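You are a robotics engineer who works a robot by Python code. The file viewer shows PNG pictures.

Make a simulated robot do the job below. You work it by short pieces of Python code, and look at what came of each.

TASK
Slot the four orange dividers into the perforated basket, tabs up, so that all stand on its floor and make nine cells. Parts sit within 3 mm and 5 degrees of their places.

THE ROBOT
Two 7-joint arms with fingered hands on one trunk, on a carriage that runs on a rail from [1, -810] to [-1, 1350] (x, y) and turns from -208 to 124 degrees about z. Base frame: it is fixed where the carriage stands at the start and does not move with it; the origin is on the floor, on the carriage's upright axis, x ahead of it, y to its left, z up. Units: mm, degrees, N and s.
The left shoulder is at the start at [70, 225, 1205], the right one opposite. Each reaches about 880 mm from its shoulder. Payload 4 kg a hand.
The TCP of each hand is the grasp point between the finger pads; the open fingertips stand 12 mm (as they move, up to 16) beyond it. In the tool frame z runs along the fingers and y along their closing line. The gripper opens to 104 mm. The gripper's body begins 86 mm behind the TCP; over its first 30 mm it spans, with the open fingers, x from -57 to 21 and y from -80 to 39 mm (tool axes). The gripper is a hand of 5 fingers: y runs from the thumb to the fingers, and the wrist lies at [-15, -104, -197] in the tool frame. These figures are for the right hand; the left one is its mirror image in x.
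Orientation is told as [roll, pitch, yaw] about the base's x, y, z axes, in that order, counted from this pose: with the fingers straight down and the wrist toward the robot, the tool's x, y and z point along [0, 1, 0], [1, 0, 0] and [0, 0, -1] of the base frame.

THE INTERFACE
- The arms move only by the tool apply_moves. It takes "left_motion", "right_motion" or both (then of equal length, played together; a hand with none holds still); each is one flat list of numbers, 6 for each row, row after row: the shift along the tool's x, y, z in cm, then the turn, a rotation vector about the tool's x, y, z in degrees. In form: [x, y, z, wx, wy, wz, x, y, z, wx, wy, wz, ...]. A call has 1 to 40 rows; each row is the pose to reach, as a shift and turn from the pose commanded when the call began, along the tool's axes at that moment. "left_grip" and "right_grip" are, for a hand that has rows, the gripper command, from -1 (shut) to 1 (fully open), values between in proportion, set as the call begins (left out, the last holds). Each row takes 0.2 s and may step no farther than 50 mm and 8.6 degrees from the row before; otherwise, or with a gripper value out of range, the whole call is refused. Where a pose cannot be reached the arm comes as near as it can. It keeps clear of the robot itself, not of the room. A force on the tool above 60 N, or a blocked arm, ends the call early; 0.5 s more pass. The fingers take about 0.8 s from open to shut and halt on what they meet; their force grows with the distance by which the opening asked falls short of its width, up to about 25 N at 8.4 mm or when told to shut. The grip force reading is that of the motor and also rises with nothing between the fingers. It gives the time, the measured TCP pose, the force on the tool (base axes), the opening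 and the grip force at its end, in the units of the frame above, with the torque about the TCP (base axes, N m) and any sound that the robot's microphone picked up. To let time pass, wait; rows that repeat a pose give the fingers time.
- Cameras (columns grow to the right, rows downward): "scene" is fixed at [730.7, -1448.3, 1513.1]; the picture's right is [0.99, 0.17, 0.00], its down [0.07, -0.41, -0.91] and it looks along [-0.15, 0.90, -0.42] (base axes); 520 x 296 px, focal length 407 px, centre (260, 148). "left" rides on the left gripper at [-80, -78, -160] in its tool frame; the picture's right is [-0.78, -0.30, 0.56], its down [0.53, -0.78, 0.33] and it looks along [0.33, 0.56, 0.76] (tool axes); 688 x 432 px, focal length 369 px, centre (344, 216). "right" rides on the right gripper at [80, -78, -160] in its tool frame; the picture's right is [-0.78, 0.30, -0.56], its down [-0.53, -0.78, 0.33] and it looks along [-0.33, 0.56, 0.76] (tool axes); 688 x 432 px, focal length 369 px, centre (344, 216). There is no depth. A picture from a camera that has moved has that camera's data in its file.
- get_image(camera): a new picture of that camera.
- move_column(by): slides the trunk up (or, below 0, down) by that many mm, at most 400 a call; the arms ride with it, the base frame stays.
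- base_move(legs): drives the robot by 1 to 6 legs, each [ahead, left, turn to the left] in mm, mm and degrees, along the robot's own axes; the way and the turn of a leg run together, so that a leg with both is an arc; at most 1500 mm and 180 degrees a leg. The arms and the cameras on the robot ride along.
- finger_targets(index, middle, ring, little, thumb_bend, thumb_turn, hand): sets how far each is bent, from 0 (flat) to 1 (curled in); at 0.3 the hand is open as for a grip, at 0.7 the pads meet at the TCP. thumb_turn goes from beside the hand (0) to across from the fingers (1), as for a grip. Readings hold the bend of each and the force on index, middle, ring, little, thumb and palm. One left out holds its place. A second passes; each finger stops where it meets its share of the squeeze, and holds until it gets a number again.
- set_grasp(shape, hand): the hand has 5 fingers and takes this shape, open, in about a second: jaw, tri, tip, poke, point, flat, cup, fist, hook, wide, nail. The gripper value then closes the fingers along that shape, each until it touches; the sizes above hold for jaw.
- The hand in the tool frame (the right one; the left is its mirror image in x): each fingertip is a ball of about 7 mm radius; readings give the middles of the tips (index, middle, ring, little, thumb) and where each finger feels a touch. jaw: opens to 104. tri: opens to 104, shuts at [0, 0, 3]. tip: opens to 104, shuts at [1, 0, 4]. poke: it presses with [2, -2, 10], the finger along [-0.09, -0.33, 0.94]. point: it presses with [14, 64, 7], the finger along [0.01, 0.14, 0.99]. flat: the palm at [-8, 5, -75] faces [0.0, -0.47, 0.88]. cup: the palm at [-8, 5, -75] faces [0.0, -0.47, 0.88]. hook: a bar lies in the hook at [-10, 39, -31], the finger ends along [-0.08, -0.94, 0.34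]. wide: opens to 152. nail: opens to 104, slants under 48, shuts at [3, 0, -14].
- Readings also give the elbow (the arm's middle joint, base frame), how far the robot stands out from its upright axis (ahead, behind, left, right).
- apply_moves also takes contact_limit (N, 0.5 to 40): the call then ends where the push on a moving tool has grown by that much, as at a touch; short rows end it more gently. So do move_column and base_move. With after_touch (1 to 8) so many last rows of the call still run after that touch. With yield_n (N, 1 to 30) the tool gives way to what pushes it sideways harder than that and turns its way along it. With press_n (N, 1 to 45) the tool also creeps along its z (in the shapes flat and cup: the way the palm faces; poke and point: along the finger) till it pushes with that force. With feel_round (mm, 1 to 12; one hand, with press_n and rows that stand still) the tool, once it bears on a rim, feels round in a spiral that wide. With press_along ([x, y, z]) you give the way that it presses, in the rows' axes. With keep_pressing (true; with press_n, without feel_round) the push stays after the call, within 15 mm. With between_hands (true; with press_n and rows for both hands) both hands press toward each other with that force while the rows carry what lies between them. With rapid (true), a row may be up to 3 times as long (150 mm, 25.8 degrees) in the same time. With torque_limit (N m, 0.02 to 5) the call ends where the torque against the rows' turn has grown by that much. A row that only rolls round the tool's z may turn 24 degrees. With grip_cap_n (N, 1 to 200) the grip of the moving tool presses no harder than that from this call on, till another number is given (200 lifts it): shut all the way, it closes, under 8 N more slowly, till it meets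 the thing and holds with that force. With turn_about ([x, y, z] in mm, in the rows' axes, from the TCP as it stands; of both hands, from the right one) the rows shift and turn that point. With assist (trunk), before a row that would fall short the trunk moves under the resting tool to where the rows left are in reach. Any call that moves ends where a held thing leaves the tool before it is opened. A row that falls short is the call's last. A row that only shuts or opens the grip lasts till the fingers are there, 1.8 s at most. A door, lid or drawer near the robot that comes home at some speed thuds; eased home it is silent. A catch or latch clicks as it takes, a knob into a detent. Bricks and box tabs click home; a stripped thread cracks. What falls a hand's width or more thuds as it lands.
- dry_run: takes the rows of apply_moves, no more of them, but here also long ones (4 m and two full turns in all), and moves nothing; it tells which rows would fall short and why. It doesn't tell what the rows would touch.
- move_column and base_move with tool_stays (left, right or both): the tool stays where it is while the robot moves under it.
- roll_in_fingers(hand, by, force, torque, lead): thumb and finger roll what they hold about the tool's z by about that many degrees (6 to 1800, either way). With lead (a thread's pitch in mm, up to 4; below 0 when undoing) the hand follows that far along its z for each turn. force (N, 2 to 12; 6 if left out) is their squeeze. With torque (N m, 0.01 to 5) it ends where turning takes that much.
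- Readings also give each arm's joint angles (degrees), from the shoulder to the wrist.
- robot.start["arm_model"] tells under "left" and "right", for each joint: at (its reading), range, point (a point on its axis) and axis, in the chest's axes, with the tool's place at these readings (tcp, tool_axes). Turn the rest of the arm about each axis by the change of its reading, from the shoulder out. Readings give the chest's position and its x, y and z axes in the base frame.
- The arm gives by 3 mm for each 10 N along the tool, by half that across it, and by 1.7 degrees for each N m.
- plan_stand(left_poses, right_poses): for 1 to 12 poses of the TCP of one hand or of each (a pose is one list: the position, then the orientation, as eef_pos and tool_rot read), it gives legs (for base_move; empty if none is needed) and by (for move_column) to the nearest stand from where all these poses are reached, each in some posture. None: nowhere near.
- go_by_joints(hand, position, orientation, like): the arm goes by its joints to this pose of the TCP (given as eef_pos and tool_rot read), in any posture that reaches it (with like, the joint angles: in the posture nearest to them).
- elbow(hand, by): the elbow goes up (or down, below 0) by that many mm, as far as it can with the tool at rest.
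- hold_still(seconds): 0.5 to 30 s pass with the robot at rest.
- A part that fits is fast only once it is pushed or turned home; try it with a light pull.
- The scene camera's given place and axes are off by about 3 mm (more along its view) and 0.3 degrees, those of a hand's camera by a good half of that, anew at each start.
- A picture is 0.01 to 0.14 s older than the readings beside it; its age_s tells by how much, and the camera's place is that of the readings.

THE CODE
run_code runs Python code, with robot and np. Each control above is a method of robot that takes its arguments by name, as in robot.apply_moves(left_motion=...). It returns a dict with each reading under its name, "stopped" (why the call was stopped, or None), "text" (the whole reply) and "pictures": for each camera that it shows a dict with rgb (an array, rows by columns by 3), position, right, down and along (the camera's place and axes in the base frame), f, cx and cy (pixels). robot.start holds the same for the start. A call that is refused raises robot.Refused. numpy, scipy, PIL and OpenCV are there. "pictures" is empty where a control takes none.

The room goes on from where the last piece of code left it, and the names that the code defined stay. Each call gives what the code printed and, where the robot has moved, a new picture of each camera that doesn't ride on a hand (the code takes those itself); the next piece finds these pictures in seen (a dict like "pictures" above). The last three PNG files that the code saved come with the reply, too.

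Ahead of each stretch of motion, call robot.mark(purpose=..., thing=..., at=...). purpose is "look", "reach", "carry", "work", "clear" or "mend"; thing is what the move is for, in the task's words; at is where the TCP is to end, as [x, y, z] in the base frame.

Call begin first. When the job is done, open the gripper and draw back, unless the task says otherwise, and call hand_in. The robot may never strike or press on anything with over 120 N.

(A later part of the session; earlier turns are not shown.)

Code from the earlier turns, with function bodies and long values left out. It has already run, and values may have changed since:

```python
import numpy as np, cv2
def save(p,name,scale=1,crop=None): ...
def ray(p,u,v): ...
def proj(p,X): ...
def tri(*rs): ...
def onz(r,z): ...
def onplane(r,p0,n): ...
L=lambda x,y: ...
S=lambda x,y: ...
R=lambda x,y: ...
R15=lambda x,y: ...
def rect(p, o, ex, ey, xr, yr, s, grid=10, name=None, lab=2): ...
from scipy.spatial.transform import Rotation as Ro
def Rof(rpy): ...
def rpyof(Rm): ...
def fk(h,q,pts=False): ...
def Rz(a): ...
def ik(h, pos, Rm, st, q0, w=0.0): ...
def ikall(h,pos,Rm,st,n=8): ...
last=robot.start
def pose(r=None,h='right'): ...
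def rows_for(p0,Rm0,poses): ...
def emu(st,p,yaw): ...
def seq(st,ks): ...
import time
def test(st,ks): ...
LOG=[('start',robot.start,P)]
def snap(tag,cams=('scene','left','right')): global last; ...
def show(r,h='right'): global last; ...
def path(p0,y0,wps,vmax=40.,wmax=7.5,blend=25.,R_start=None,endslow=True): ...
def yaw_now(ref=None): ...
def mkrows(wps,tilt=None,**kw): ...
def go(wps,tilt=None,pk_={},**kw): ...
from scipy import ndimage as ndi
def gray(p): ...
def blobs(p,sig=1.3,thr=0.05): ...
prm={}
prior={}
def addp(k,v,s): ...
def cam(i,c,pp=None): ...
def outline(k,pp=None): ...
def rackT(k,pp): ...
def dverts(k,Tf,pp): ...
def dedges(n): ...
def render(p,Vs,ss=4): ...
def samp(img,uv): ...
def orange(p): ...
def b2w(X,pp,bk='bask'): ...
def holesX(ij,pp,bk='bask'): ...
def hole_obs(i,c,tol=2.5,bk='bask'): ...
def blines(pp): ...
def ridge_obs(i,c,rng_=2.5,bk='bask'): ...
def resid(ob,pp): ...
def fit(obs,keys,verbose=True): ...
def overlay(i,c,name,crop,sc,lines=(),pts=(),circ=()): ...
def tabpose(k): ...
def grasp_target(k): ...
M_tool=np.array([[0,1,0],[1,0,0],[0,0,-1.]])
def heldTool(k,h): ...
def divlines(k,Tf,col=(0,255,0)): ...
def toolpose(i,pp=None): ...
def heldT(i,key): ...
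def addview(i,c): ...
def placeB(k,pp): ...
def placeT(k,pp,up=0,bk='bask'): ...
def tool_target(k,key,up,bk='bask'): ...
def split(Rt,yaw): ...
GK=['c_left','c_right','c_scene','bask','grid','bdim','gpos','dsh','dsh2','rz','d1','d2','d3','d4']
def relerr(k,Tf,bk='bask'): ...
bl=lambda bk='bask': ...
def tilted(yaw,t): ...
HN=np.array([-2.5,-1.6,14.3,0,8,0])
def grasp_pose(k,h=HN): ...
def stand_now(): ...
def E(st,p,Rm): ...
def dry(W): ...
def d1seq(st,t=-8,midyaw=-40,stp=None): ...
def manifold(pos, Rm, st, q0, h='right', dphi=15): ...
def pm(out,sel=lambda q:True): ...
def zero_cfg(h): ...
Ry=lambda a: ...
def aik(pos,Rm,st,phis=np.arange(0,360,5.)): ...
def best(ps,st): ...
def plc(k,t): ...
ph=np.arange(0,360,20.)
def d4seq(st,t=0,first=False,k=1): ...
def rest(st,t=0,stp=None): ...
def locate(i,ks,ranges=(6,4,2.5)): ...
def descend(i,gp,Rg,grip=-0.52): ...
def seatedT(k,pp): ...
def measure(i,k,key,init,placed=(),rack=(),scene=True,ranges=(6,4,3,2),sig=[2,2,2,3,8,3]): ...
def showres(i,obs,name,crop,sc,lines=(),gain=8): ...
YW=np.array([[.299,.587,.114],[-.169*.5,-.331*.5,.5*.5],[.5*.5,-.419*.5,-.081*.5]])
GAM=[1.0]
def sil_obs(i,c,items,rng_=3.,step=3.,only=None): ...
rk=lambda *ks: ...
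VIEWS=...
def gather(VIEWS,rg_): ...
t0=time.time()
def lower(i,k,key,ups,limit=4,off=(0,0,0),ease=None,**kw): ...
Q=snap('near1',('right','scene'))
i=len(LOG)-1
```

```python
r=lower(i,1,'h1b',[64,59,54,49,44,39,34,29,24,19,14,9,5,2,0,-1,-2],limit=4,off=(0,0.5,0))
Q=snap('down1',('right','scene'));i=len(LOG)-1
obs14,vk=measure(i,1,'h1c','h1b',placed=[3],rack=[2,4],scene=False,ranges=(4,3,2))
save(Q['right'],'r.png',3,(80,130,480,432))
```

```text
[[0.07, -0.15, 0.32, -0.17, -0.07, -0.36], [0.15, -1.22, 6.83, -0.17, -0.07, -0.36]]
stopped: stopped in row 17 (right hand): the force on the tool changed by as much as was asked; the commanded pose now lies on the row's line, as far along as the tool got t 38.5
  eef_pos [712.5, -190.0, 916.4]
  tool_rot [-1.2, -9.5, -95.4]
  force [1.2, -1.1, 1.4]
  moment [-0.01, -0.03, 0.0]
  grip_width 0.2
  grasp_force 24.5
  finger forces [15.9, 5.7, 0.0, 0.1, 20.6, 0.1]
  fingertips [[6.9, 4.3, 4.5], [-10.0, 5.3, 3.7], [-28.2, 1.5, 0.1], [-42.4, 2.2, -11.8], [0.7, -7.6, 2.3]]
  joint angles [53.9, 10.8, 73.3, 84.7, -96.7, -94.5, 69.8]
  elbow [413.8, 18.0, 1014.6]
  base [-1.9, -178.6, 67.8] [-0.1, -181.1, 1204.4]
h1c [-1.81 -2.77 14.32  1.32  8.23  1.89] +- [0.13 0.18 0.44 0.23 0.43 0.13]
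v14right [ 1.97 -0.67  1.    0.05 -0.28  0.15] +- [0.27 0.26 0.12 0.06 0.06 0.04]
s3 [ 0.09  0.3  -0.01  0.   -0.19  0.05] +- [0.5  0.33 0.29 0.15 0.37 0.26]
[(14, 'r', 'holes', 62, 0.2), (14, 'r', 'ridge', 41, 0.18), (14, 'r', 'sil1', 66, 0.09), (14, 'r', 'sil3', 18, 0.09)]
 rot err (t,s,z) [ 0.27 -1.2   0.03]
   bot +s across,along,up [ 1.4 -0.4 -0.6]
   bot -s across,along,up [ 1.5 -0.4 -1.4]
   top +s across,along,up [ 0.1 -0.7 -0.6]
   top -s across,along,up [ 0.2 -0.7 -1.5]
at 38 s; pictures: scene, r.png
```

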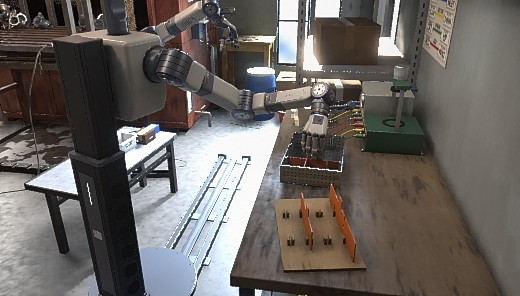

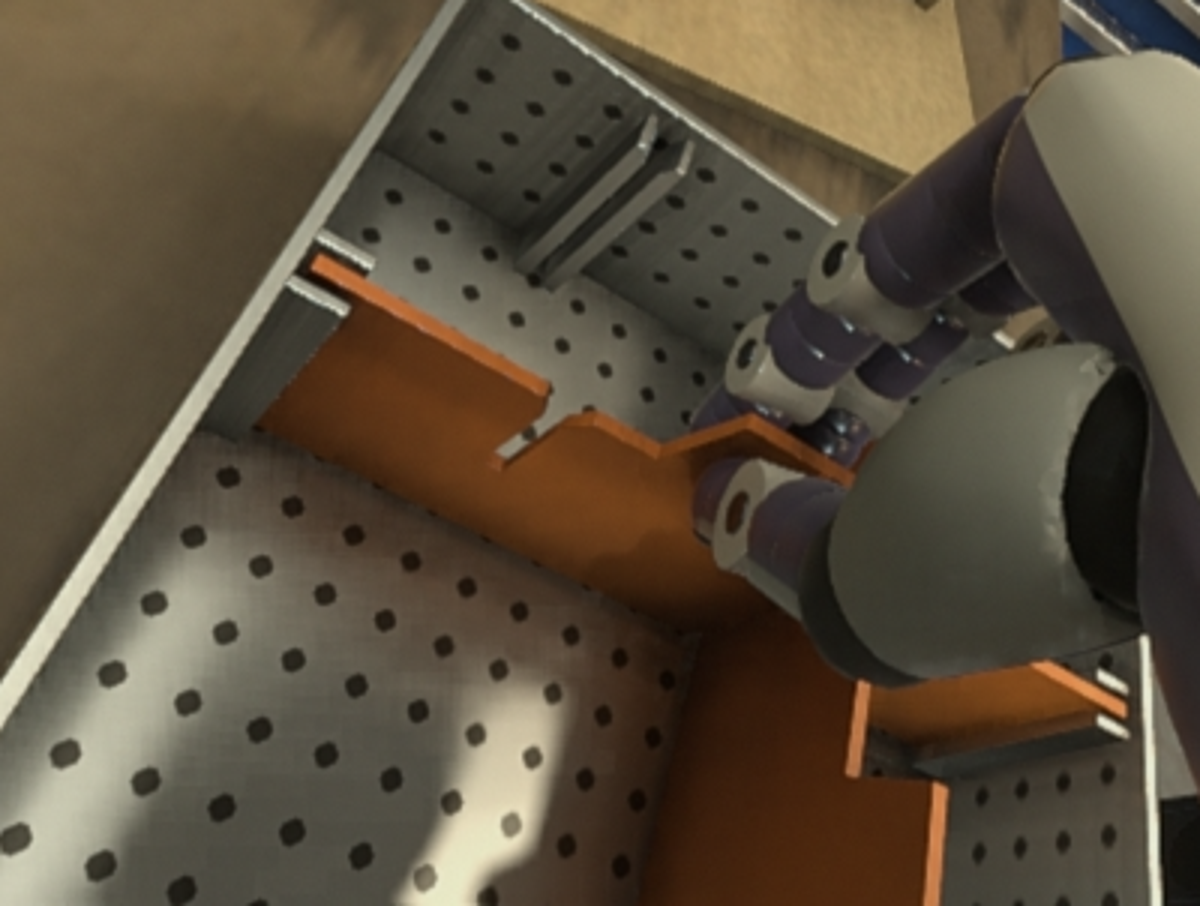

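```python
def dry(W,full=False):
    p0,Rm0=pose()
    try: t=robot.dry_run(right_motion=rows_for(p0,Rm0,W))['text'].split('\n')[0]
    except Exception as ex: return str(ex)
    if full: return t
    return 'OK' if t.startswith('every') else t[t.find('row'):].split('; another')[0].split('; with assist')[0].replace('(1 is at the shoulder)','').replace('at its end','')[:90]
HN=np.array([-2.5,-1.6,14.3,0,8,0]);prm['hn']=HN.copy()
g4,Rg4=grasp_pose(4);g2,Rg2=grasp_pose(2);print(g4,g2)
sN=stand_now();p,Rm=pose()
def d4W(t,mid,hz=25,st=None):
    (pf,Rp),(pu,_)=plc(4,t)
    W=[(g4+[0,0,40],Rg4),(g4,Rg4),(g4+[0,0,95],Rg4)]+[(np.array(m[:3],float),tilted(m[3],m[4])) for m in mid]+[(pu+[-10,0,hz],Rp),(pu+[-10,0,-8],Rp),(pf+[0,0,40],Rp),(pf+[0,0,-3],Rp),(pf+[0,0,45],Rp)]
    return W
pre=[(p+[0,0,50],Rm),(np.array([750,-330,975.]),tilted(-40,-8))]
for t in (0,3):
  for mid in ([(740,-320,1020,90,-4)],[(740,-200,1020,90,0)],[(780,-440,1020,90,0)],[(700,-300,1020,90,0),(720,-140,1020,140,0)],[(760,-300,1020,40,0),(740,-140,1020,90,0)]):
    print(t,mid,dry(pre+d4W(t,mid)))
for nm,(p_,R_) in [('D4pre',(g4+[0,0,40],Rg4))]:
    print(nm);pm(aik(p_,R_,sN,ph))
```

```text
[ 785.5 -476.5  921.4] [ 698.1 -529.2  921.4]
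0 [(740, -320, 1020, 90, -4)] row 6, 7 (row 6: joint 5, 6  ; short by 57.0 mm and 100.0 degrees
0 [(740, -200, 1020, 90, 0)] row 6, 7 (row 6: joint 6, 7  ; short by 76.0 mm and 77.0 degrees
0 [(780, -440, 1020, 90, 0)] row 6, 7 (row 6: joint 6  ; short by 15.0 mm and 118.0 degrees
0 [(700, -300, 1020, 90, 0), (720, -140, 1020, 140, 0)] row 6, 7, 8 (row 6: joint 6, 7  ; short by 41.0 mm and 59.0 degrees
0 [(760, -300, 1020, 40, 0), (740, -140, 1020, 90, 0)] row 7, 8 (row 7: joint 6, 7  ; short by 44.0 mm and 84.0 degrees
3 [(740, -320, 1020, 90, -4)] row 6, 7 (row 6: joint 5, 6  ; short by 57.0 mm and 100.0 degrees
3 [(740, -200, 1020, 90, 0)] row 6, 7 (row 6: joint 6, 7  ; short by 76.0 mm and 77.0 degrees
3 [(780, -440, 1020, 90, 0)] row 6, 7 (row 6: joint 6  ; short by 15.0 mm and 118.0 degrees
3 [(700, -300, 1020, 90, 0), (720, -140, 1020, 140, 0)] row 6, 7, 8 (row 6: joint 6, 7  ; short by 41.0 mm and 59.0 degrees
3 [(760, -300, 1020, 40, 0), (740, -140, 1020, 90, 0)] row 7, 8 (row 7: joint 6, 7  ; short by 44.0 mm and 84.0 degrees
D4pre
   0.0 [-14.  44. 111.  79.  32. -91. -39.] margin 24 [ 440. -353.  980.]
   0.0 [ -14.   44.  111.   79. -148.   91.  141.] margin 16 [ 440. -353.  980.]
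   0.0 [166. 136. -69.  79.  32. -91. -39.] margin 4 [ 440. -353.  980.]
   0.0 [ 166.  136.  -69.   79. -148.   91.  141.] margin 4 [ 440. -353.  980.]
   20.0 [-30.  40. 105.  79.  47. -82. -29.] margin 33 [ 401. -406.  991.]
   20.0 [ -30.   40.  105.   79. -133.   82.  151.] margin 21 [ 401. -406.  991.]
   20.0 [150. 140. -75.  79.  47. -82. -29.] margin 7 [ 401. -406.  991.]
   20.0 [ 150.  140.  -75.   79. -133.   82.  151.] margin 7 [ 401. -406.  991.]
   40.0 [-45.  37.  99.  79.  60. -72. -21.] margin 21 [ 369. -455. 1025.]
   40.0 [ -45.   37.   99.   79. -120.   72.  159.] margin 13 [ 369. -455. 1025.]
   40.0 [135. 143. -81.  79.  60. -72. -21.] margin 4 [ 369. -455. 1025.]
   40.0 [ 135.  143.  -81.   79. -120.   72.  159.] margin 4 [ 369. -455. 1025.]
   60.0 [-61.  36.  92.  79.  73. -60. -15.] margin 5 [ 348. -493. 1076.]
   60.0 [ -61.   36.   92.   79. -107.   60.  165.] margin 5 [ 348. -493. 1076.]
   60.0 [119. 144. -88.  79.  73. -60. -15.] margin 3 [ 348. -493. 1076.]
   60.0 [ 119.  144.  -88.   79. -107.   60.  165.] margin 3 [ 348. -493. 1076.]
   80.0 [104. 144. -95.  79.  87. -47. -13.] margin 3 [ 340. -516. 1139.]
   80.0 [104. 144. -95.  79. -93.  47. 167.] margin 3 [ 340. -516. 1139.]
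   100.0 [  89.  142. -101.   79.  104.  -34.  -14.] margin 5 [ 346. -521. 1205.]
   100.0 [  89.  142. -101.   79.  -76.   34.  166.] margin 5 [ 346. -521. 1205.]
   120.0 [  74.  139. -107.   79.  130.  -22.  -27.] margin 8 [ 366. -507. 1268.]
   120.0 [  74.  139. -107.   79.  -50.   22.  153.] margin 8 [ 366. -507. 1268.]
   140.0 [  58.  135. -112.   79.   -2.   17.  118.] margin 12 [ 397. -476. 1319.]
   160.0 [  41.  130. -116.   79. -132.  -22.  -99.] margin 17 [ 435. -432. 1352.]
   160.0 [  41.  130. -116.   79.   48.   22.   81.] margin 17 [ 435. -432. 1352.]
   180.0 [  23.  124. -117.   79. -105.  -33. -112.] margin 23 [ 475. -380. 1364.]
   180.0 [  23.  124. -117.   79.   75.   33.   68.] margin 23 [ 475. -380. 1364.]
   200.0 [   2.  119. -115.   79.  -88.  -46. -114.] margin 28 [ 514. -326. 1352.]
   200.0 [   2.  119. -115.   79.   92.   46.   66.] margin 28 [ 514. -326. 1352.]
   220.0 [ 156.   66.   73.   79.  -74.  -59. -111.] margin 14 [ 546. -277. 1319.]
   220.0 [156.  66.  73.  79. 106.  59.  69.] margin 14 [ 546. -277. 1319.]
   220.0 [ -24.  114. -107.   79.  -74.  -59. -111.] margin 33 [ 546. -277. 1319.]
   220.0 [ -24.  114. -107.   79.  106.   59.   69.] margin 33 [ 546. -277. 1319.]
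   240.0 [ 125.   68.   85.   79.  -61.  -71. -106.] margin 44 [ 567. -239. 1268.]
   240.0 [125.  68.  85.  79. 119.  71.  74.] margin 44 [ 567. -239. 1268.]
   240.0 [ -55.  112.  -95.   79.  -61.  -71. -106.] margin 11 [ 567. -239. 1268.]
   240.0 [-55. 112. -95.  79. 119.  71.  74.] margin 11 [ 567. -239. 1268.]
   260.0 [ 92.  67. 100.  79. -48. -82. -98.] margin 33 [ 575. -216. 1205.]
   260.0 [ 92.  67. 100.  79. 132.  82.  82.] margin 32 [ 575. -216. 1205.]
   280.0 [ 63.  64. 111.  79. -33. -90. -88.] margin 25 [ 569. -212. 1139.]
   280.0 [ 63.  64. 111.  79. 147.  90.  92.] margin 17 [ 569. -212. 1139.]
   300.0 [ 39.  59. 116.  79. -17. -96. -77.] margin 19 [ 549. -226. 1076.]
   300.0 [ 39.  59. 116.  79. 163.  96. 103.] margin 1 [ 549. -226. 1076.]
   320.0 [ 19.  54. 117.  79.  -0. -98. -64.] margin 17 [ 518. -257. 1025.]
   340.0 [  2.  48. 115.  79.  16. -96. -51.] margin 19 [ 480. -301.  991.]
   340.0 [   2.   48.  115.   79. -164.   96.  129.] margin 0 [ 480. -301.  991.]
at 38 s; pictures: scene
```

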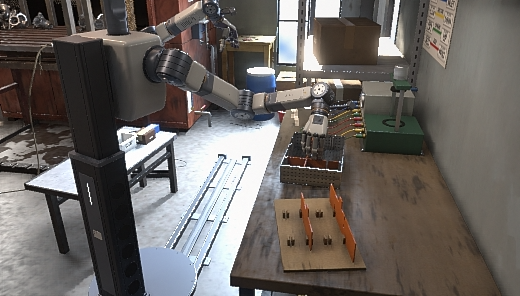

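```python
def wfk(q,st):
    p_,R_,P_=fk('right',q,True);Rb=Rz(st[1]);o=np.array([0,st[0],st[2]])
    return Rb@p_+o,Rb@R_,[Rb@x+o for x in P_]
def near(pos,Rm,st,like,phis=np.arange(0,360,5.)):
    o=aik(pos,Rm,st,phis);return min(o,key=lambda x:np.linalg.norm(x[1]-like))
qa=near(p+[0,0,70],Rm,sN,last['right_joint angles'])[1]
for phi in (230,250,270):
    qb=near(g4+[0,0,70],Rg4,sN,[125,68,85,79,119,71,74],np.array([float(phi)]))[1]
    print(qa.round(),qb.round())
    for f in np.linspace(0,1,9):
        a,b,c=wfk(qa+(qb-qa)*f,sN);print('  ',a.round(),'z',b[:,2].round(2),'cam',(a+b@[80,-78,-160]).round(),'el',c[3].round(),'wr',c[5].round())
for t in (0,3):
  for up in (100,70,0):
    prm['tmp']=np.array([-2.5,-1.6,14.3,0,t,0]);a,b=tool_target(4,'tmp',up);print(t,up);pm(aik(a,b,sN,np.arange(190,260,15.)),lambda q:q[1]<90 and q[5]>0)
```

```text
[  60.   13.   69.   88. -102.  -97.   62.] [144.  64.  74.  79. 110.  67.  73.]
   [ 712. -190.  986.] z [-0.  -0.2 -1. ] cam [ 805.  -95. 1130.] el [ 429.   32. 1046.] wr [ 714.  -54. 1164.]
   [ 854. -160. 1054.] z [ 0.5  0.2 -0.8] cam [ 835. -115. 1243.] el [ 467.   29. 1105.] wr [ 731. -101. 1232.]
   [ 946. -172. 1205.] z [ 0.8  0.4 -0.3] cam [ 817. -188. 1350.] el [ 498.   13. 1163.] wr [ 738. -162. 1285.]
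   [ 950. -276. 1363.] z [0.9 0.2 0.4] cam [ 760. -298. 1398.] el [ 522.  -16. 1218.] wr [ 735. -232. 1320.]
   [ 874. -445. 1425.] z [ 0.6 -0.3  0.8] cam [ 694. -400. 1367.] el [ 538.  -55. 1263.] wr [ 726. -306. 1332.]
   [ 774. -591. 1348.] z [ 0.1 -0.8  0.5] cam [ 650. -454. 1283.] el [ 548. -102. 1297.] wr [ 711. -377. 1322.]
   [ 714. -635. 1182.] z [-0.2 -1.  -0.1] cam [ 643. -454. 1199.] el [ 553. -154. 1317.] wr [ 694. -440. 1290.]
   [ 726. -574. 1038.] z [-0.2 -0.6 -0.8] cam [ 659. -431. 1152.] el [ 554. -205. 1322.] wr [ 677. -489. 1239.]
   [ 785. -477.  991.] z [ 0.1  0.  -1. ] cam [ 671. -419. 1139.] el [ 553. -251. 1313.] wr [ 661. -519. 1172.]
[  60.   13.   69.   88. -102.  -97.   62.] [114.  67.  85.  79. 123.  78.  80.]
   [ 712. -190.  986.] z [-0.  -0.2 -1. ] cam [ 805.  -95. 1130.] el [ 429.   32. 1046.] wr [ 714.  -54. 1164.]
   [ 855. -172. 1032.] z [ 0.5  0.2 -0.9] cam [ 837. -121. 1220.] el [ 466.   21. 1085.] wr [ 733. -107. 1208.]
   [ 951. -187. 1163.] z [ 0.9  0.4 -0.3] cam [ 821. -193. 1308.] el [ 498.    3. 1125.] wr [ 743. -167. 1243.]
   [ 957. -285. 1310.] z [0.9 0.2 0.4] cam [ 766. -296. 1346.] el [ 524.  -23. 1163.] wr [ 745. -231. 1266.]
   [ 878. -444. 1370.] z [ 0.5 -0.3  0.8] cam [ 700. -388. 1312.] el [ 544.  -56. 1196.] wr [ 739. -297. 1275.]
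   [ 771. -580. 1297.] z [ 0.  -0.8  0.6] cam [ 659. -434. 1233.] el [ 558.  -94. 1223.] wr [ 726. -363. 1270.]
   [ 710. -618. 1142.] z [-0.3 -0.9 -0.1] cam [ 654. -432. 1161.] el [ 567. -135. 1243.] wr [ 708. -423. 1251.]
   [ 726. -561. 1015.] z [-0.2 -0.6 -0.8] cam [ 669. -416. 1133.] el [ 571. -179. 1253.] wr [ 686. -476. 1218.]
   [ 785. -477.  991.] z [ 0.1  0.  -1. ] cam [ 671. -419. 1139.] el [ 571. -222. 1254.] wr [ 661. -519. 1172.]
[  60.   13.   69.   88. -102.  -97.   62.] [ 83.  66.  98.  79. 137.  88.  88.]
   [ 712. -190.  986.] z [-0.  -0.2 -1. ] cam [ 805.  -95. 1130.] el [ 429.   32. 1046.] wr [ 714.  -54. 1164.]
   [ 854. -183. 1007.] z [ 0.5  0.2 -0.9] cam [ 837. -128. 1193.] el [ 462.   13. 1065.] wr [ 734. -112. 1182.]
   [ 952. -201. 1115.] z [ 0.9  0.4 -0.3] cam [ 823. -200. 1262.] el [ 492.  -10. 1086.] wr [ 745. -173. 1196.]
   [ 959. -297. 1250.] z [0.9 0.2 0.4] cam [ 767. -300. 1288.] el [ 518.  -36. 1107.] wr [ 748. -236. 1206.]
   [ 876. -449. 1309.] z [ 0.5 -0.3  0.8] cam [ 701. -387. 1249.] el [ 539.  -66. 1127.] wr [ 744. -298. 1211.]
   [ 763. -578. 1241.] z [-0.  -0.8  0.6] cam [ 661. -427. 1172.] el [ 555.  -99. 1146.] wr [ 732. -359. 1210.]
   [ 702. -612. 1096.] z [-0.4 -0.9 -0.1] cam [ 661. -422. 1113.] el [ 567. -135. 1163.] wr [ 714. -416. 1204.]
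   [ 724. -556.  987.] z [-0.3 -0.5 -0.8] cam [ 678. -409. 1106.] el [ 573. -172. 1177.] wr [ 690. -470. 1191.]
   [ 785. -477.  991.] z [ 0.1  0.  -1. ] cam [ 671. -419. 1139.] el [ 575. -210. 1187.] wr [ 661. -519. 1172.]
0 100
   190.0 [129.  51. 137.  47.  14. 104.   5.] margin 10 [ 550. -145. 1322.]
   205.0 [122.  47. 128.  47.  26. 106.  -1.] margin 9 [ 547. -117. 1313.]
   220.0 [115.  43. 119.  47.  38. 109.  -6.] margin 6 [ 545.  -92. 1297.]
   235.0 [108.  41. 110.  47.  50. 114. -11.] margin 1 [ 543.  -72. 1275.]
0 70
   190.0 [125.  52. 140.  47.  14. 101.   5.] margin 7 [ 555. -144. 1306.]
   205.0 [119.  48. 131.  47.  27. 103.  -1.] margin 12 [ 552. -116. 1297.]
   220.0 [112.  44. 122.  47.  39. 107.  -6.] margin 8 [ 549.  -91. 1281.]
   235.0 [105.  42. 113.  47.  51. 111. -11.] margin 4 [ 546.  -72. 1259.]
0 0
   205.0 [108.  51. 141.  44.  28.  99.  -1.] margin 6 [ 562. -119. 1252.]
   220.0 [102.  47. 131.  44.  41. 102.  -6.] margin 13 [ 558.  -96. 1237.]
   235.0 [ 96.  44. 122.  44.  54. 106. -10.] margin 9 [ 553.  -78. 1217.]
   250.0 [ 89.  42. 112.  44.  67. 111. -13.] margin 4 [ 548.  -66. 1193.]
3 100
   190.0 [125.  53. 140.  41.  15. 109.   6.] margin 6 [ 557. -148. 1303.]
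   205.0 [119.  49. 131.  41.  27. 111.   0.] margin 4 [ 554. -123. 1295.]
   220.0 [113.  46. 121.  41.  39. 114.  -5.] margin 1 [ 552. -102. 1282.]
3 70
   190.0 [121.  54. 144.  41.  15. 107.   5.] margin 3 [ 561. -147. 1287.]
   205.0 [115.  50. 134.  41.  27. 109.   0.] margin 6 [ 558. -123. 1279.]
   220.0 [109.  47. 125.  41.  39. 112.  -5.] margin 3 [ 556. -102. 1265.]
3 0
   205.0 [103.  54. 145.  37.  28. 104.   1.] margin 2 [ 567. -127. 1232.]
   220.0 [ 98.  50. 134.  37.  41. 107.  -3.] margin 8 [ 563. -109. 1220.]
   235.0 [ 93.  47. 124.  37.  54. 111.  -7.] margin 4 [ 559.  -94. 1204.]
   250.0 [ 87.  45. 114.  37.  67. 115.  -9.] margin 0 [ 555.  -84. 1184.]
at 38 s; pictures: none, as the robot has not moved
```

```python
def leanpose(Rd,troot,t,f):
    # hand tilted t about the divider's long axis, and leaned f about its normal; TCP so that the pinch is at the tab's middle
    Rl=M_tool@Ro.from_euler('y',t,degrees=True).as_matrix()@Ro.from_euler('x',f,degrees=True).as_matrix()
    Rt=Rd@Rl.T
    return troot+Rd@[0,0,11]-Rt@np.array([-2.5,0,3.3]),Rt
def place4(t,f,up):
    Rd,td=placeT(4,prm,up);return leanpose(Rd,td+Rd@[0,outline(4)[1],60],t,f)
phs=np.arange(90,280,4.)
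def cls(st,t,f,sel):
    ms=[]
    for up in (0,35,70,90):
        o=[x[2] for x in aik(*place4(t,f,up),st,phs) if sel(x[1])];ms.append(max(o) if o else -1)
    return min(ms)
inw=lambda q:q[1]<90 and q[5]<0 and q[4]<0
outw=lambda q:q[1]>90 and q[5]<0 and q[4]>0 and q[0]<20
print(place4(0,15,0)[1].round(2))
for st in [sN,(-180,68,1160),(-180,68,1260),(-250,72,1204),(-120,68,1204)]:
    for t in (0,3):
        print(st,t,'in',['%2.0f'%cls(st,t,f,inw) for f in (-30,-20,-10,0,10,20,30)],'out',['%2.0f'%cls(st,t,f,outw) for f in (-30,-20,-10,0,10,20,30)])
```

```text
[[-0.1 -1.   0. ]
 [-1.   0.1  0.3]
 [-0.3  0.  -1. ]]
(-178.6, 67.8, 1204.4) 0 in ['-1', ' 3', '-1', ' 2', ' 5', ' 8', '10'] out ['-1', '-1', '-1', ' 5', '11', ' 8', '-1']
(-178.6, 67.8, 1204.4) 3 in ['-1', '-1', '-1', '-1', ' 2', ' 5', ' 7'] out ['-1', '-1', '-1', '-1', ' 2', ' 1', '-1']
(-180, 68, 1160) 0 in ['-1', '-1', '-1', '-1', ' 3', ' 5', ' 7'] out ['-1', '-1', ' 3', ' 6', ' 8', ' 8', ' 1']
(-180, 68, 1160) 3 in ['-1', '-1', '-1', '-1', '-1', ' 2', ' 4'] out ['-1', '-1', '-1', ' 1', ' 3', ' 5', ' 3']
(-180, 68, 1260) 0 in ['-1', ' 4', '-1', ' 2', ' 8', '11', ' 8'] out ['-1', '-1', '-1', '-1', '-1', '-1', '-1']
(-180, 68, 1260) 3 in ['-1', '-1', '-1', '-1', ' 4', ' 7', ' 4'] out ['-1', '-1', '-1', '-1', '-1', '-1', '-1']
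(-250, 72, 1204) 0 in ['-1', '-1', ' 4', '-1', ' 2', ' 6', '10'] out ['-1', '-1', '-1', '-1', ' 7', '10', ' 4']
(-250, 72, 1204) 3 in ['-1', '-1', '-1', '-1', '-1', ' 3', ' 6'] out ['-1', '-1', '-1', '-1', '-1', ' 0', '-1']
(-120, 68, 1204) 0 in [' 1', '-1', ' 3', ' 6', ' 8', ' 9', ' 9'] out ['-1', '-1', ' 7', ' 9', ' 9', ' 0', '-1']
(-120, 68, 1204) 3 in ['-1', '-1', '-1', ' 2', ' 5', ' 6', ' 5'] out ['-1', '-1', '-1', ' 5', ' 5', '-1', '-1']
at 38 s; pictures: none, as the robot has not moved
```

```python
F=22
def pick4(t,f):
    root,yw=tabpose(4);return leanpose(Rz(yw),root+[0,0,.5],t,f)
g4,Rg4=pick4(6,F);print(g4,rpyof(Rg4))
inw=lambda q:q[1]<90 and q[5]<0 and q[4]<0
for nm,(a,b) in [('pre',(g4+[0,0,45],Rg4)),('grasp',(g4,Rg4)),('lift',(g4+[0,0,95],Rg4)),('hover90',place4(0,F,90)),('hover68',place4(0,F,68)),('floor',place4(0,F,0))]:
    print(nm);pm(aik(a,b,sN,np.arange(180,300,15.)),inw)
qa=near(p+[0,0,55],Rm,sN,last['right_joint angles'])[1]
qb=near(g4+[0,0,50],Rg4,sN,[125,68,85,79,-60,-71,-104],np.array([245.]))[1]
for f in np.linspace(0,1,9):
    a,b,c=wfk(qa+(qb-qa)*f,sN);print('  ',a.round(),'z',b[:,2].round(2),'cam',(a+b@[80,-78,-160]).round(),'el',c[3].round(),'wr',c[5].round())
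def d4W(t,mid,F=F):
    g4,Rg4=pick4(6,F)
    W=[(g4+[0,0,40],Rg4),(g4,Rg4),(g4+[0,0,95],Rg4)]
    for m in mid:
        W.append((np.array(m[:3],float),Rz(m[3]-12)@pick4(m[4],F)[1]))
    for up,dx in ((90,-10),(68,-10),(40,-3),(-3,0),(45,0)):
        a,b=place4(t,F,up);W.append((a+[dx,0,0],b))
    return W
for mid in ([(740,-320,1020,90,3)],[(740,-200,1020,90,0)],[(760,-300,1020,40,0),(740,-140,1020,90,0)]):
    print(mid,dry(pre+d4W(0,mid)))
```

```text
[ 785.3 -475.5  920.6] [-22.1  -5.6  14.4]
pre
   210.0 [ 156.   56.   83.   91.  -59.  -37. -144.] margin 14 [ 532. -247. 1363.]
   225.0 [ 137.   57.   88.   91.  -56.  -47. -135.] margin 33 [ 552. -205. 1328.]
   240.0 [ 118.   57.   93.   91.  -51.  -56. -127.] margin 45 [ 565. -172. 1282.]
   255.0 [  99.   56.   98.   91.  -45.  -64. -118.] margin 49 [ 571. -149. 1229.]
   270.0 [  81.   54.  102.   91.  -38.  -71. -109.] margin 44 [ 569. -139. 1172.]
   285.0 [  64.   52.  105.   91.  -31.  -77. -100.] margin 38 [ 558. -142. 1115.]
grasp
   210.0 [ 153.   62.   87.   89.  -53.  -38. -150.] margin 17 [ 545. -257. 1333.]
   225.0 [ 132.   62.   95.   89.  -50.  -46. -140.] margin 32 [ 562. -214. 1299.]
   240.0 [ 111.   60.  103.   89.  -45.  -54. -131.] margin 41 [ 571. -180. 1255.]
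   255.0 [  92.   57.  108.   89.  -40.  -62. -121.] margin 39 [ 573. -155. 1203.]
   270.0 [  75.   54.  111.   89.  -34.  -68. -112.] margin 36 [ 566. -143. 1148.]
   285.0 [  59.   50.  112.   89.  -27.  -74. -102.] margin 35 [ 552. -143. 1093.]
lift
   210.0 [ 158.   50.   79.   92.  -68.  -37. -136.] margin 12 [ 516. -236. 1392.]
   225.0 [ 141.   52.   82.   92.  -63.  -47. -129.] margin 29 [ 539. -196. 1357.]
   240.0 [ 124.   53.   85.   92.  -57.  -57. -122.] margin 46 [ 557. -165. 1310.]
   255.0 [ 106.   54.   88.   92.  -51.  -66. -115.] margin 49 [ 567. -145. 1256.]
   270.0 [  88.   54.   92.   92.  -43.  -74. -107.] margin 41 [ 570. -138. 1198.]
   285.0 [ 71.  53.  96.  92. -35. -81. -98.] margin 34 [ 565. -143. 1140.]
hover90
   195.0 [ 132.   55.  128.   50. -148. -104.  166.] margin 6 [ 555. -172. 1318.]
   210.0 [ 123.   51.  121.   50. -136. -108.  161.] margin 7 [ 555. -142. 1305.]
   225.0 [ 115.   48.  114.   50. -124. -113.  156.] margin 2 [ 555. -117. 1286.]
hover68
   180.0 [ 137.   60.  137.   50. -161.  -99.  172.] margin 0 [ 559. -203. 1309.]
   195.0 [ 129.   56.  131.   50. -148. -102.  166.] margin 6 [ 559. -172. 1305.]
   210.0 [ 120.   52.  124.   50. -136. -106.  160.] margin 9 [ 559. -143. 1293.]
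   225.0 [ 112.   49.  116.   50. -124. -111.  156.] margin 4 [ 558. -118. 1274.]
floor
   195.0 [ 116.   60.  142.   47. -148.  -98.  165.] margin 5 [ 570. -175. 1260.]
   210.0 [ 109.   56.  134.   47. -135. -101.  160.] margin 12 [ 569. -148. 1249.]
   225.0 [ 101.   52.  126.   47. -122. -106.  156.] margin 9 [ 566. -124. 1231.]
   240.0 [  94.   49.  118.   47. -109. -112.  153.] margin 3 [ 563. -107. 1208.]
   [ 712. -190.  971.] z [-0.  -0.2 -1. ] cam [ 805.  -95. 1115.] el [ 425.   30. 1039.] wr [ 714.  -54. 1149.]
   [ 736. -205.  989.] z [-0.1 -0.  -1. ] cam [ 820. -112. 1139.] el [ 457.   25. 1076.] wr [ 728. -105. 1189.]
   [ 756. -227. 1006.] z [-0.2  0.1 -1. ] cam [ 820. -134. 1165.] el [ 485.   14. 1114.] wr [ 733. -161. 1219.]
   [ 771. -258. 1021.] z [-0.2  0.1 -1. ] cam [ 806. -163. 1187.] el [ 509.   -4. 1151.] wr [ 732. -219. 1237.]
   [ 783. -297. 1028.] z [-0.2  0.1 -1. ] cam [ 782. -200. 1198.] el [ 529.  -28. 1185.] wr [ 724. -276. 1243.]
   [ 792. -341. 1028.] z [-0.1 -0.  -1. ] cam [ 752. -244. 1193.] el [ 544.  -57. 1215.] wr [ 711. -330. 1236.]
   [ 796. -387. 1019.] z [-0.  -0.1 -1. ] cam [ 722. -289. 1170.] el [ 556.  -90. 1239.] wr [ 693. -378. 1217.]
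   [ 795. -433. 1000.] z [ 0.1 -0.2 -1. ] cam [ 693. -331. 1131.] el [ 563. -125. 1257.] wr [ 673. -418. 1187.]
   [ 785. -476.  971.] z [ 0.2 -0.3 -0.9] cam [ 666. -368. 1081.] el [ 567. -162. 1268.] wr [ 652. -447. 1148.]
[(740, -320, 1020, 90, 3)] row 6, 7 (row 6: joint 6, 7  ; short by 21.0 mm and 37.0 degrees
[(740, -200, 1020, 90, 0)] row 6, 7 (row 6: joint 6, 7  ; short by 42.0 mm and 43.0 degrees
[(760, -300, 1020, 40, 0), (740, -140, 1020, 90, 0)] row 7, 8 (row 7: joint 6, 7  ; short by 26.0 mm and 53.0 degrees
at 38 s; pictures: scene
```

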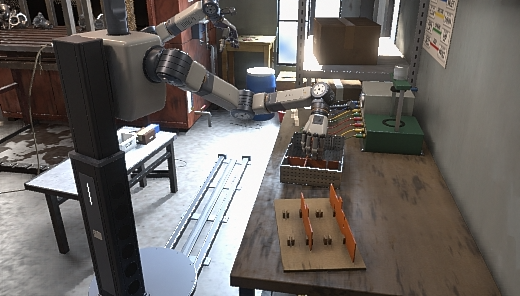

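```python
for F_ in (12,22,30):
  for mid in ([(770,-360,1020,-50,4),(750,-200,1015,-120,2)],[(770,-300,1020,-30,4),(740,-140,1015,-100,2)],[(770,-420,1020,-70,4),(750,-260,1015,-140,2)]):
    print(F_,mid,dry(pre+d4W(0,mid,F_)),'|',dry(pre+d4W(3,mid,F_)))
```

```text
12 [(770, -360, 1020, -50, 4), (750, -200, 1015, -120, 2)] OK | OK
12 [(770, -300, 1020, -30, 4), (740, -140, 1015, -100, 2)] OK | OK
12 [(770, -420, 1020, -70, 4), (750, -260, 1015, -140, 2)] OK | OK
22 [(770, -360, 1020, -50, 4), (750, -200, 1015, -120, 2)] OK | OK
22 [(770, -300, 1020, -30, 4), (740, -140, 1015, -100, 2)] OK | OK
22 [(770, -420, 1020, -70, 4), (750, -260, 1015, -140, 2)] OK | OK
30 [(770, -360, 1020, -50, 4), (750, -200, 1015, -120, 2)] row 8, 9, 10 (row 8: joint 5, 6  ; short by 61.0 mm and 65.0 degrees | row 8, 9, 10, 11, 12 (row 8: joint 5, 6  ; short by 61.0 mm and 64.0 degrees
30 [(770, -300, 1020, -30, 4), (740, -140, 1015, -100, 2)] row 8 (row 8: joint 5, 6  ; short by 8.0 mm and 60.0 degrees | row 8, 9, 10 (row 8: joint 5, 6  ; short by 8.0 mm and 65.0 degrees
30 [(770, -420, 1020, -70, 4), (750, -260, 1015, -140, 2)] row 7, 8, 9, 10, 11, 12 (row 7: joint 6  ; short by 39.0 mm and 18.0 degrees | row 7, 8, 9, 10, 11, 12 (row 7: joint 6  ; short by 39.0 mm and 18.0 degrees
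at 38 s; pictures: scene
```

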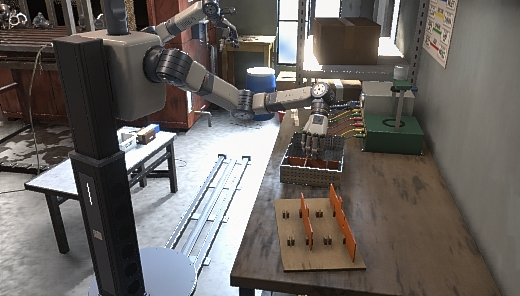

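```python
F=17;mid=[(770,-360,1020,-50,4),(750,-200,1015,-120,2)]
print([dry(pre+d4W(t,mid,F)) for t in (0,3,4,5,6)])
g4,Rg4=pick4(6,F);print(g4,rpyof(Rg4))
p,Rm=pose()
robot.mark(purpose='clear',thing='short orange divider with one slot up and one down',at=[round(p[0]),round(p[1]),965])
r=robot.apply_moves(right_motion=[0]*6,right_grip=-0.48);show(r)
if r['right_grip_width']>15:
    robot.mark(purpose='reach',thing='long orange divider with one slot up and one down',at=[round(x) for x in g4])
    p,Rm=pose()
    # tilt starts only after the fingers are clear
    r=go([(p[0],p[1],975,-95.4),(g4[0],g4[1]+20,980,12.1),(g4[0],g4[1],g4[2]+40,12.1)],tilt=split(Rg4,12.1),pk_=dict(blend=22,wmax=7.5))
    Q=snap('pre4',('right','scene'));i=len(LOG)-1
    save(Q['right'],'r.png',1.8)
```

```text
['OK', 'OK', 'OK', 'OK', 'OK']
[ 785.3 -475.7  920.9] [-17.1  -5.7  13.9]
stopped: None t 39.7
  eef_pos [712.6, -189.7, 916.1]
  tool_rot [-1.2, -9.5, -95.4]
  force [-0.4, 0.2, 0.6]
  moment [-0.01, -0.02, 0.01]
  grip_width 25.7
  grasp_force 0.1
  finger forces [0.0, 0.0, 0.0, 0.0, 0.0, 0.1]
  fingertips [[6.5, 19.9, 4.0], [-10.6, 19.8, 3.3], [-28.3, 20.1, 1.2], [-41.2, 22.8, -12.6], [-0.5, -22.6, 2.3]]
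  joint angles [53.9, 10.7, 73.3, 84.7, -96.7, -94.5, 69.8]
  elbow [413.8, 18.0, 1014.6]
  base [-1.9, -178.6, 67.8] [0.1, -180.9, 1204.4]
stopped: None t 43.8
  eef_pos [784.2, -474.9, 960.5]
  tool_rot [-17.1, -5.7, 13.9]
  force [-0.2, 0.5, 0.0]
  moment [0.0, -0.03, -0.02]
  grip_width 26.0
  grasp_force 0.2
  finger forces [0.0, 0.1, 0.0, 0.0, 0.1, 0.1]
  fingertips [[6.5, 19.9, 4.0], [-11.6, 19.8, 4.1], [-27.6, 20.8, 1.3], [-41.2, 22.8, -12.6], [-0.5, -22.6, 2.3]]
  joint angles [33.5, 47.8, 108.1, 89.0, -12.6, -88.3, -77.6]
  elbow [522.4, -192.7, 1024.1]
  base [-1.9, -178.6, 67.8] [-0.1, -180.2, 1204.9]
at 44 s; pictures: scene, r.png
```

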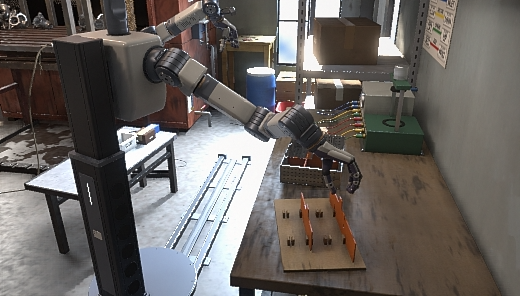

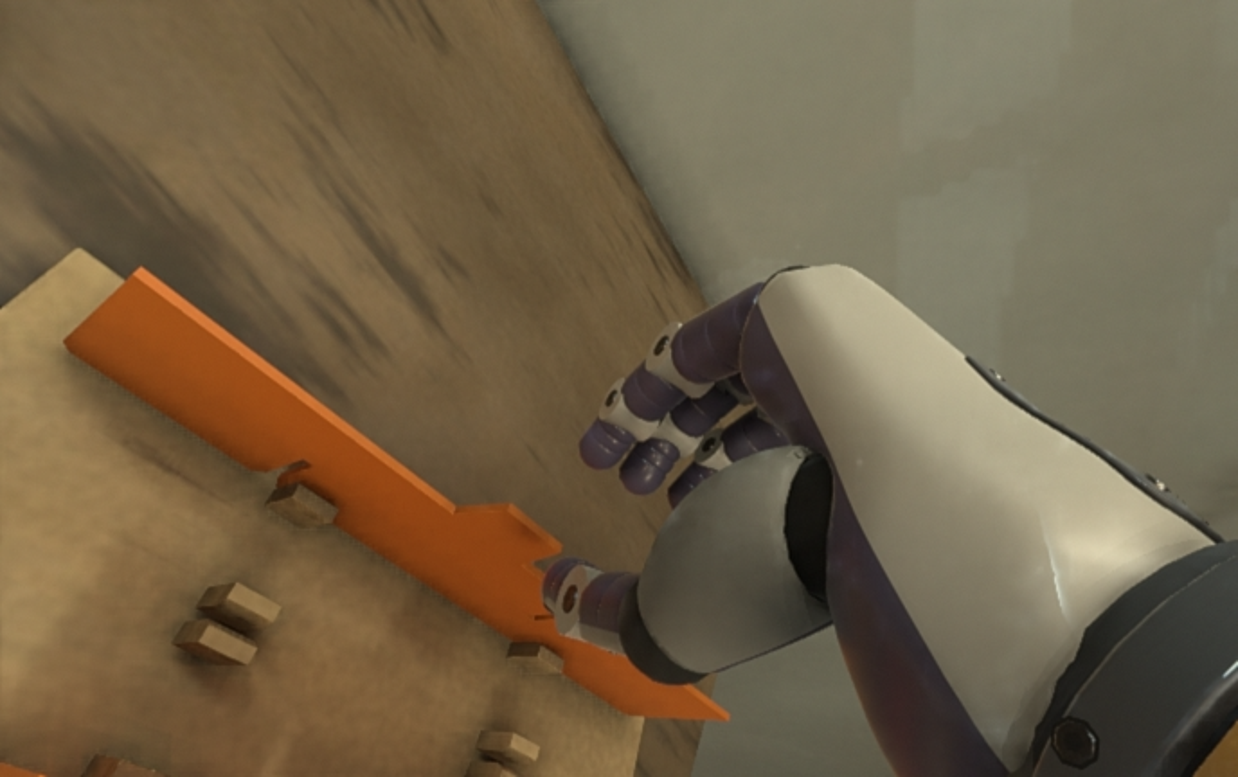

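```python
MOUNT=None
def _mount():
    pt,Rt=pose(LOG[0][1]);c=cam(0,'right',{'c_right':np.zeros(6)})
    Mc=np.array([[-0.7766,0.2956,-0.5564],[-0.5338,-0.7774,0.3325],[-0.3343,0.5553,0.7615]]).T
    U,_,Vt=np.linalg.svd(Mc);return U@Vt
MOUNT=_mount()
for j,l in enumerate(LOG):
    if 'right' in l[2]:
        pt,Rt=pose(l[1]);c=cam(j,'right',{'c_right':np.zeros(6)});M=np.array([c['right'],c['down'],c['along']]).T
        print(j,Rt.T@(c['position']-pt),np.array2string(Ro.from_matrix(Rt.T@M@MOUNT.T).as_rotvec(degrees=True),precision=2))
obs15,vk=locate(i,(2,4))
print([dry(d4W(t,mid,F)[1:]) for t in (0,3,4,5,6,7)])
```

```text
0 [  78.   -77.6 -158.2] [ 0.08 -0.01 -0.12]
1 [  80.3  -77.7 -159.1] [-0.02  0.04 -0.06]
2 [  79.4  -78.3 -160.1] [-0.15  0.02 -0.09]
3 [  78.8  -76.9 -160.5] [-0.1  -0.07 -0.04]
4 [  80.6  -78.2 -159.5] [-0.2   0.06 -0.04]
5 [  80.6  -78.  -159.8] [-0.1   0.06  0.02]
6 [  80.   -76.9 -159.1] [ 0.25  0.01 -0.1 ]
7 [  78.6  -78.8 -159.4] [-0.13 -0.08 -0.03]
8 [  80.2  -78.1 -158.9] [-0.09 -0.03 -0.09]
9 [  78.5  -76.7 -158.3] [ 0.06  0.02 -0.13]
10 [  79.3  -79.1 -159.5] [-0.19 -0.1  -0.05]
11 [  80.3  -77.4 -159.1] [ 0.05 -0.11 -0.11]
12 [  80.9  -77.  -160.7] [-0.06  0.02 -0.05]
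13 [  79.3  -79.2 -158.7] [-0.09 -0.01 -0.01]
14 [  81.3  -78.1 -158.9] [-0.02 -0.12 -0.04]
15 [  79.6  -76.4 -158.4] [-0.14  0.04  0.01]
v15right [ 0.8   0.87 -0.    0.08 -0.15  0.16] +- [0.33 0.28 0.19 0.06 0.08 0.05]
[(15, 'r', 'sil2', 1, 0.86), (15, 'r', 'sil4', 163, 0.04)]
['row 5, 6, 7, 8, 9 (row 5: joint 6, 7  ; short by 11.0 mm and 56.0 degrees', 'row 5, 6, 7, 8, 9 (row 5: joint 5, 7  ; short by 2.0 mm and 12.0 degrees', 'row 5, 6, 7, 8, 9 (row 5: joint 5, 7  ; short by 2.0 mm and 11.0 degrees', 'row 5, 6, 7, 8, 9 (row 5: joint 5, 7  ; short by 2.0 mm and 11.0 degrees', 'row 5, 6, 7, 8, 9 (row 5: joint 5, 7  ; short by 2.0 mm and 11.0 degrees', 'row 5, 6, 7, 8, 9 (row 5: joint 5, 7  ; short by 2.0 mm and 11.0 degrees']
at 44 s; pictures: scene
```

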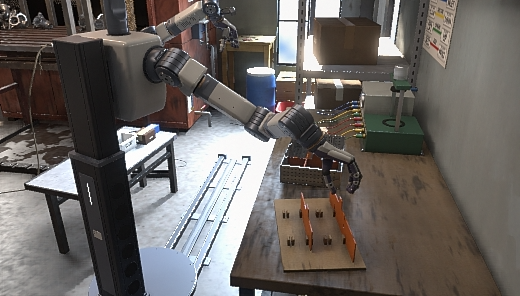

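```python
MOUNT2=Ro.from_rotvec(np.radians([-.05,-.02,-.06])).as_matrix()@MOUNT
def toolpose(i,pp=None):
    pp=pp or prm
    c1=cam(i,'right',pp);M1=np.array([c1['right'],c1['down'],c1['along']]).T;d=pp['c_right']
    Mm=MOUNT2@Ro.from_rotvec(np.radians(d[3:])).as_matrix();pm_=np.array([79.7,-77.8,-159.3])+MOUNT2@d[:3]
    Rt=M1@Mm.T;return c1['position']-Rt@pm_,Rt
res={}
for m1 in [(770,-400,1020,-50),(770,-300,1020,-50),(770,-200,1020,-50),(720,-400,1020,-50),(700,-250,1020,-50)]:
    for m2 in [(750,-330,1015,-120),(750,-200,1015,-120),(740,-110,1015,-120),(700,-200,1015,-120)]:
        mid_=[(*m1,4),(*m2,3)]
        print(m1,m2,[dry(d4W(t,mid_,F)[1:])[-62:] for t in (3,)])
```

```text
(770, -400, 1020, -50) (750, -330, 1015, -120) ['7, 8, 9 (row 5: joint 5, 7  ; short by 7.0 mm and 13.0 degrees']
(770, -400, 1020, -50) (750, -200, 1015, -120) ['7, 8, 9 (row 5: joint 5, 7  ; short by 2.0 mm and 12.0 degrees']
(770, -400, 1020, -50) (740, -110, 1015, -120) [' 8, 9 (row 5: joint 1, 5  ; short by 18.0 mm and 144.0 degrees']
(770, -400, 1020, -50) (700, -200, 1015, -120) ['7, 8, 9 (row 5: joint 5, 7  ; short by 2.0 mm and 12.0 degrees']
(770, -300, 1020, -50) (750, -330, 1015, -120) ['7, 8, 9 (row 5: joint 5, 7  ; short by 7.0 mm and 13.0 degrees']
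(770, -300, 1020, -50) (750, -200, 1015, -120) ['7, 8, 9 (row 5: joint 5, 7  ; short by 2.0 mm and 12.0 degrees']
(770, -300, 1020, -50) (740, -110, 1015, -120) ['7, 8, 9 (row 5: joint 5, 7  ; short by 3.0 mm and 11.0 degrees']
(770, -300, 1020, -50) (700, -200, 1015, -120) ['7, 8, 9 (row 5: joint 5, 7  ; short by 2.0 mm and 12.0 degrees']
(770, -200, 1020, -50) (750, -330, 1015, -120) ['7, 8, 9 (row 5: joint 5, 7  ; short by 7.0 mm and 13.0 degrees']
(770, -200, 1020, -50) (750, -200, 1015, -120) ['7, 8, 9 (row 5: joint 5, 7  ; short by 2.0 mm and 12.0 degrees']
(770, -200, 1020, -50) (740, -110, 1015, -120) ['7, 8, 9 (row 5: joint 5, 7  ; short by 3.0 mm and 11.0 degrees']
(770, -200, 1020, -50) (700, -200, 1015, -120) ['7, 8, 9 (row 5: joint 5, 7  ; short by 2.0 mm and 12.0 degrees']
(720, -400, 1020, -50) (750, -330, 1015, -120) ['7, 8, 9 (row 5: joint 5, 7  ; short by 7.0 mm and 13.0 degrees']
(720, -400, 1020, -50) (750, -200, 1015, -120) ['7, 8, 9 (row 5: joint 5, 7  ; short by 2.0 mm and 12.0 degrees']
(720, -400, 1020, -50) (740, -110, 1015, -120) [' 8, 9 (row 5: joint 1, 5  ; short by 18.0 mm and 144.0 degrees']
(720, -400, 1020, -50) (700, -200, 1015, -120) ['7, 8, 9 (row 5: joint 5, 7  ; short by 2.0 mm and 12.0 degrees']
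(700, -250, 1020, -50) (750, -330, 1015, -120) ['7, 8, 9 (row 5: joint 5, 7  ; short by 7.0 mm and 13.0 degrees']
(700, -250, 1020, -50) (750, -200, 1015, -120) ['7, 8, 9 (row 5: joint 5, 7  ; short by 2.0 mm and 12.0 degrees']
(700, -250, 1020, -50) (740, -110, 1015, -120) ['7, 8, 9 (row 5: joint 5, 7  ; short by 3.0 mm and 11.0 degrees']
(700, -250, 1020, -50) (700, -200, 1015, -120) ['7, 8, 9 (row 5: joint 5, 7  ; short by 2.0 mm and 12.0 degrees']
at 44 s; pictures: scene
```

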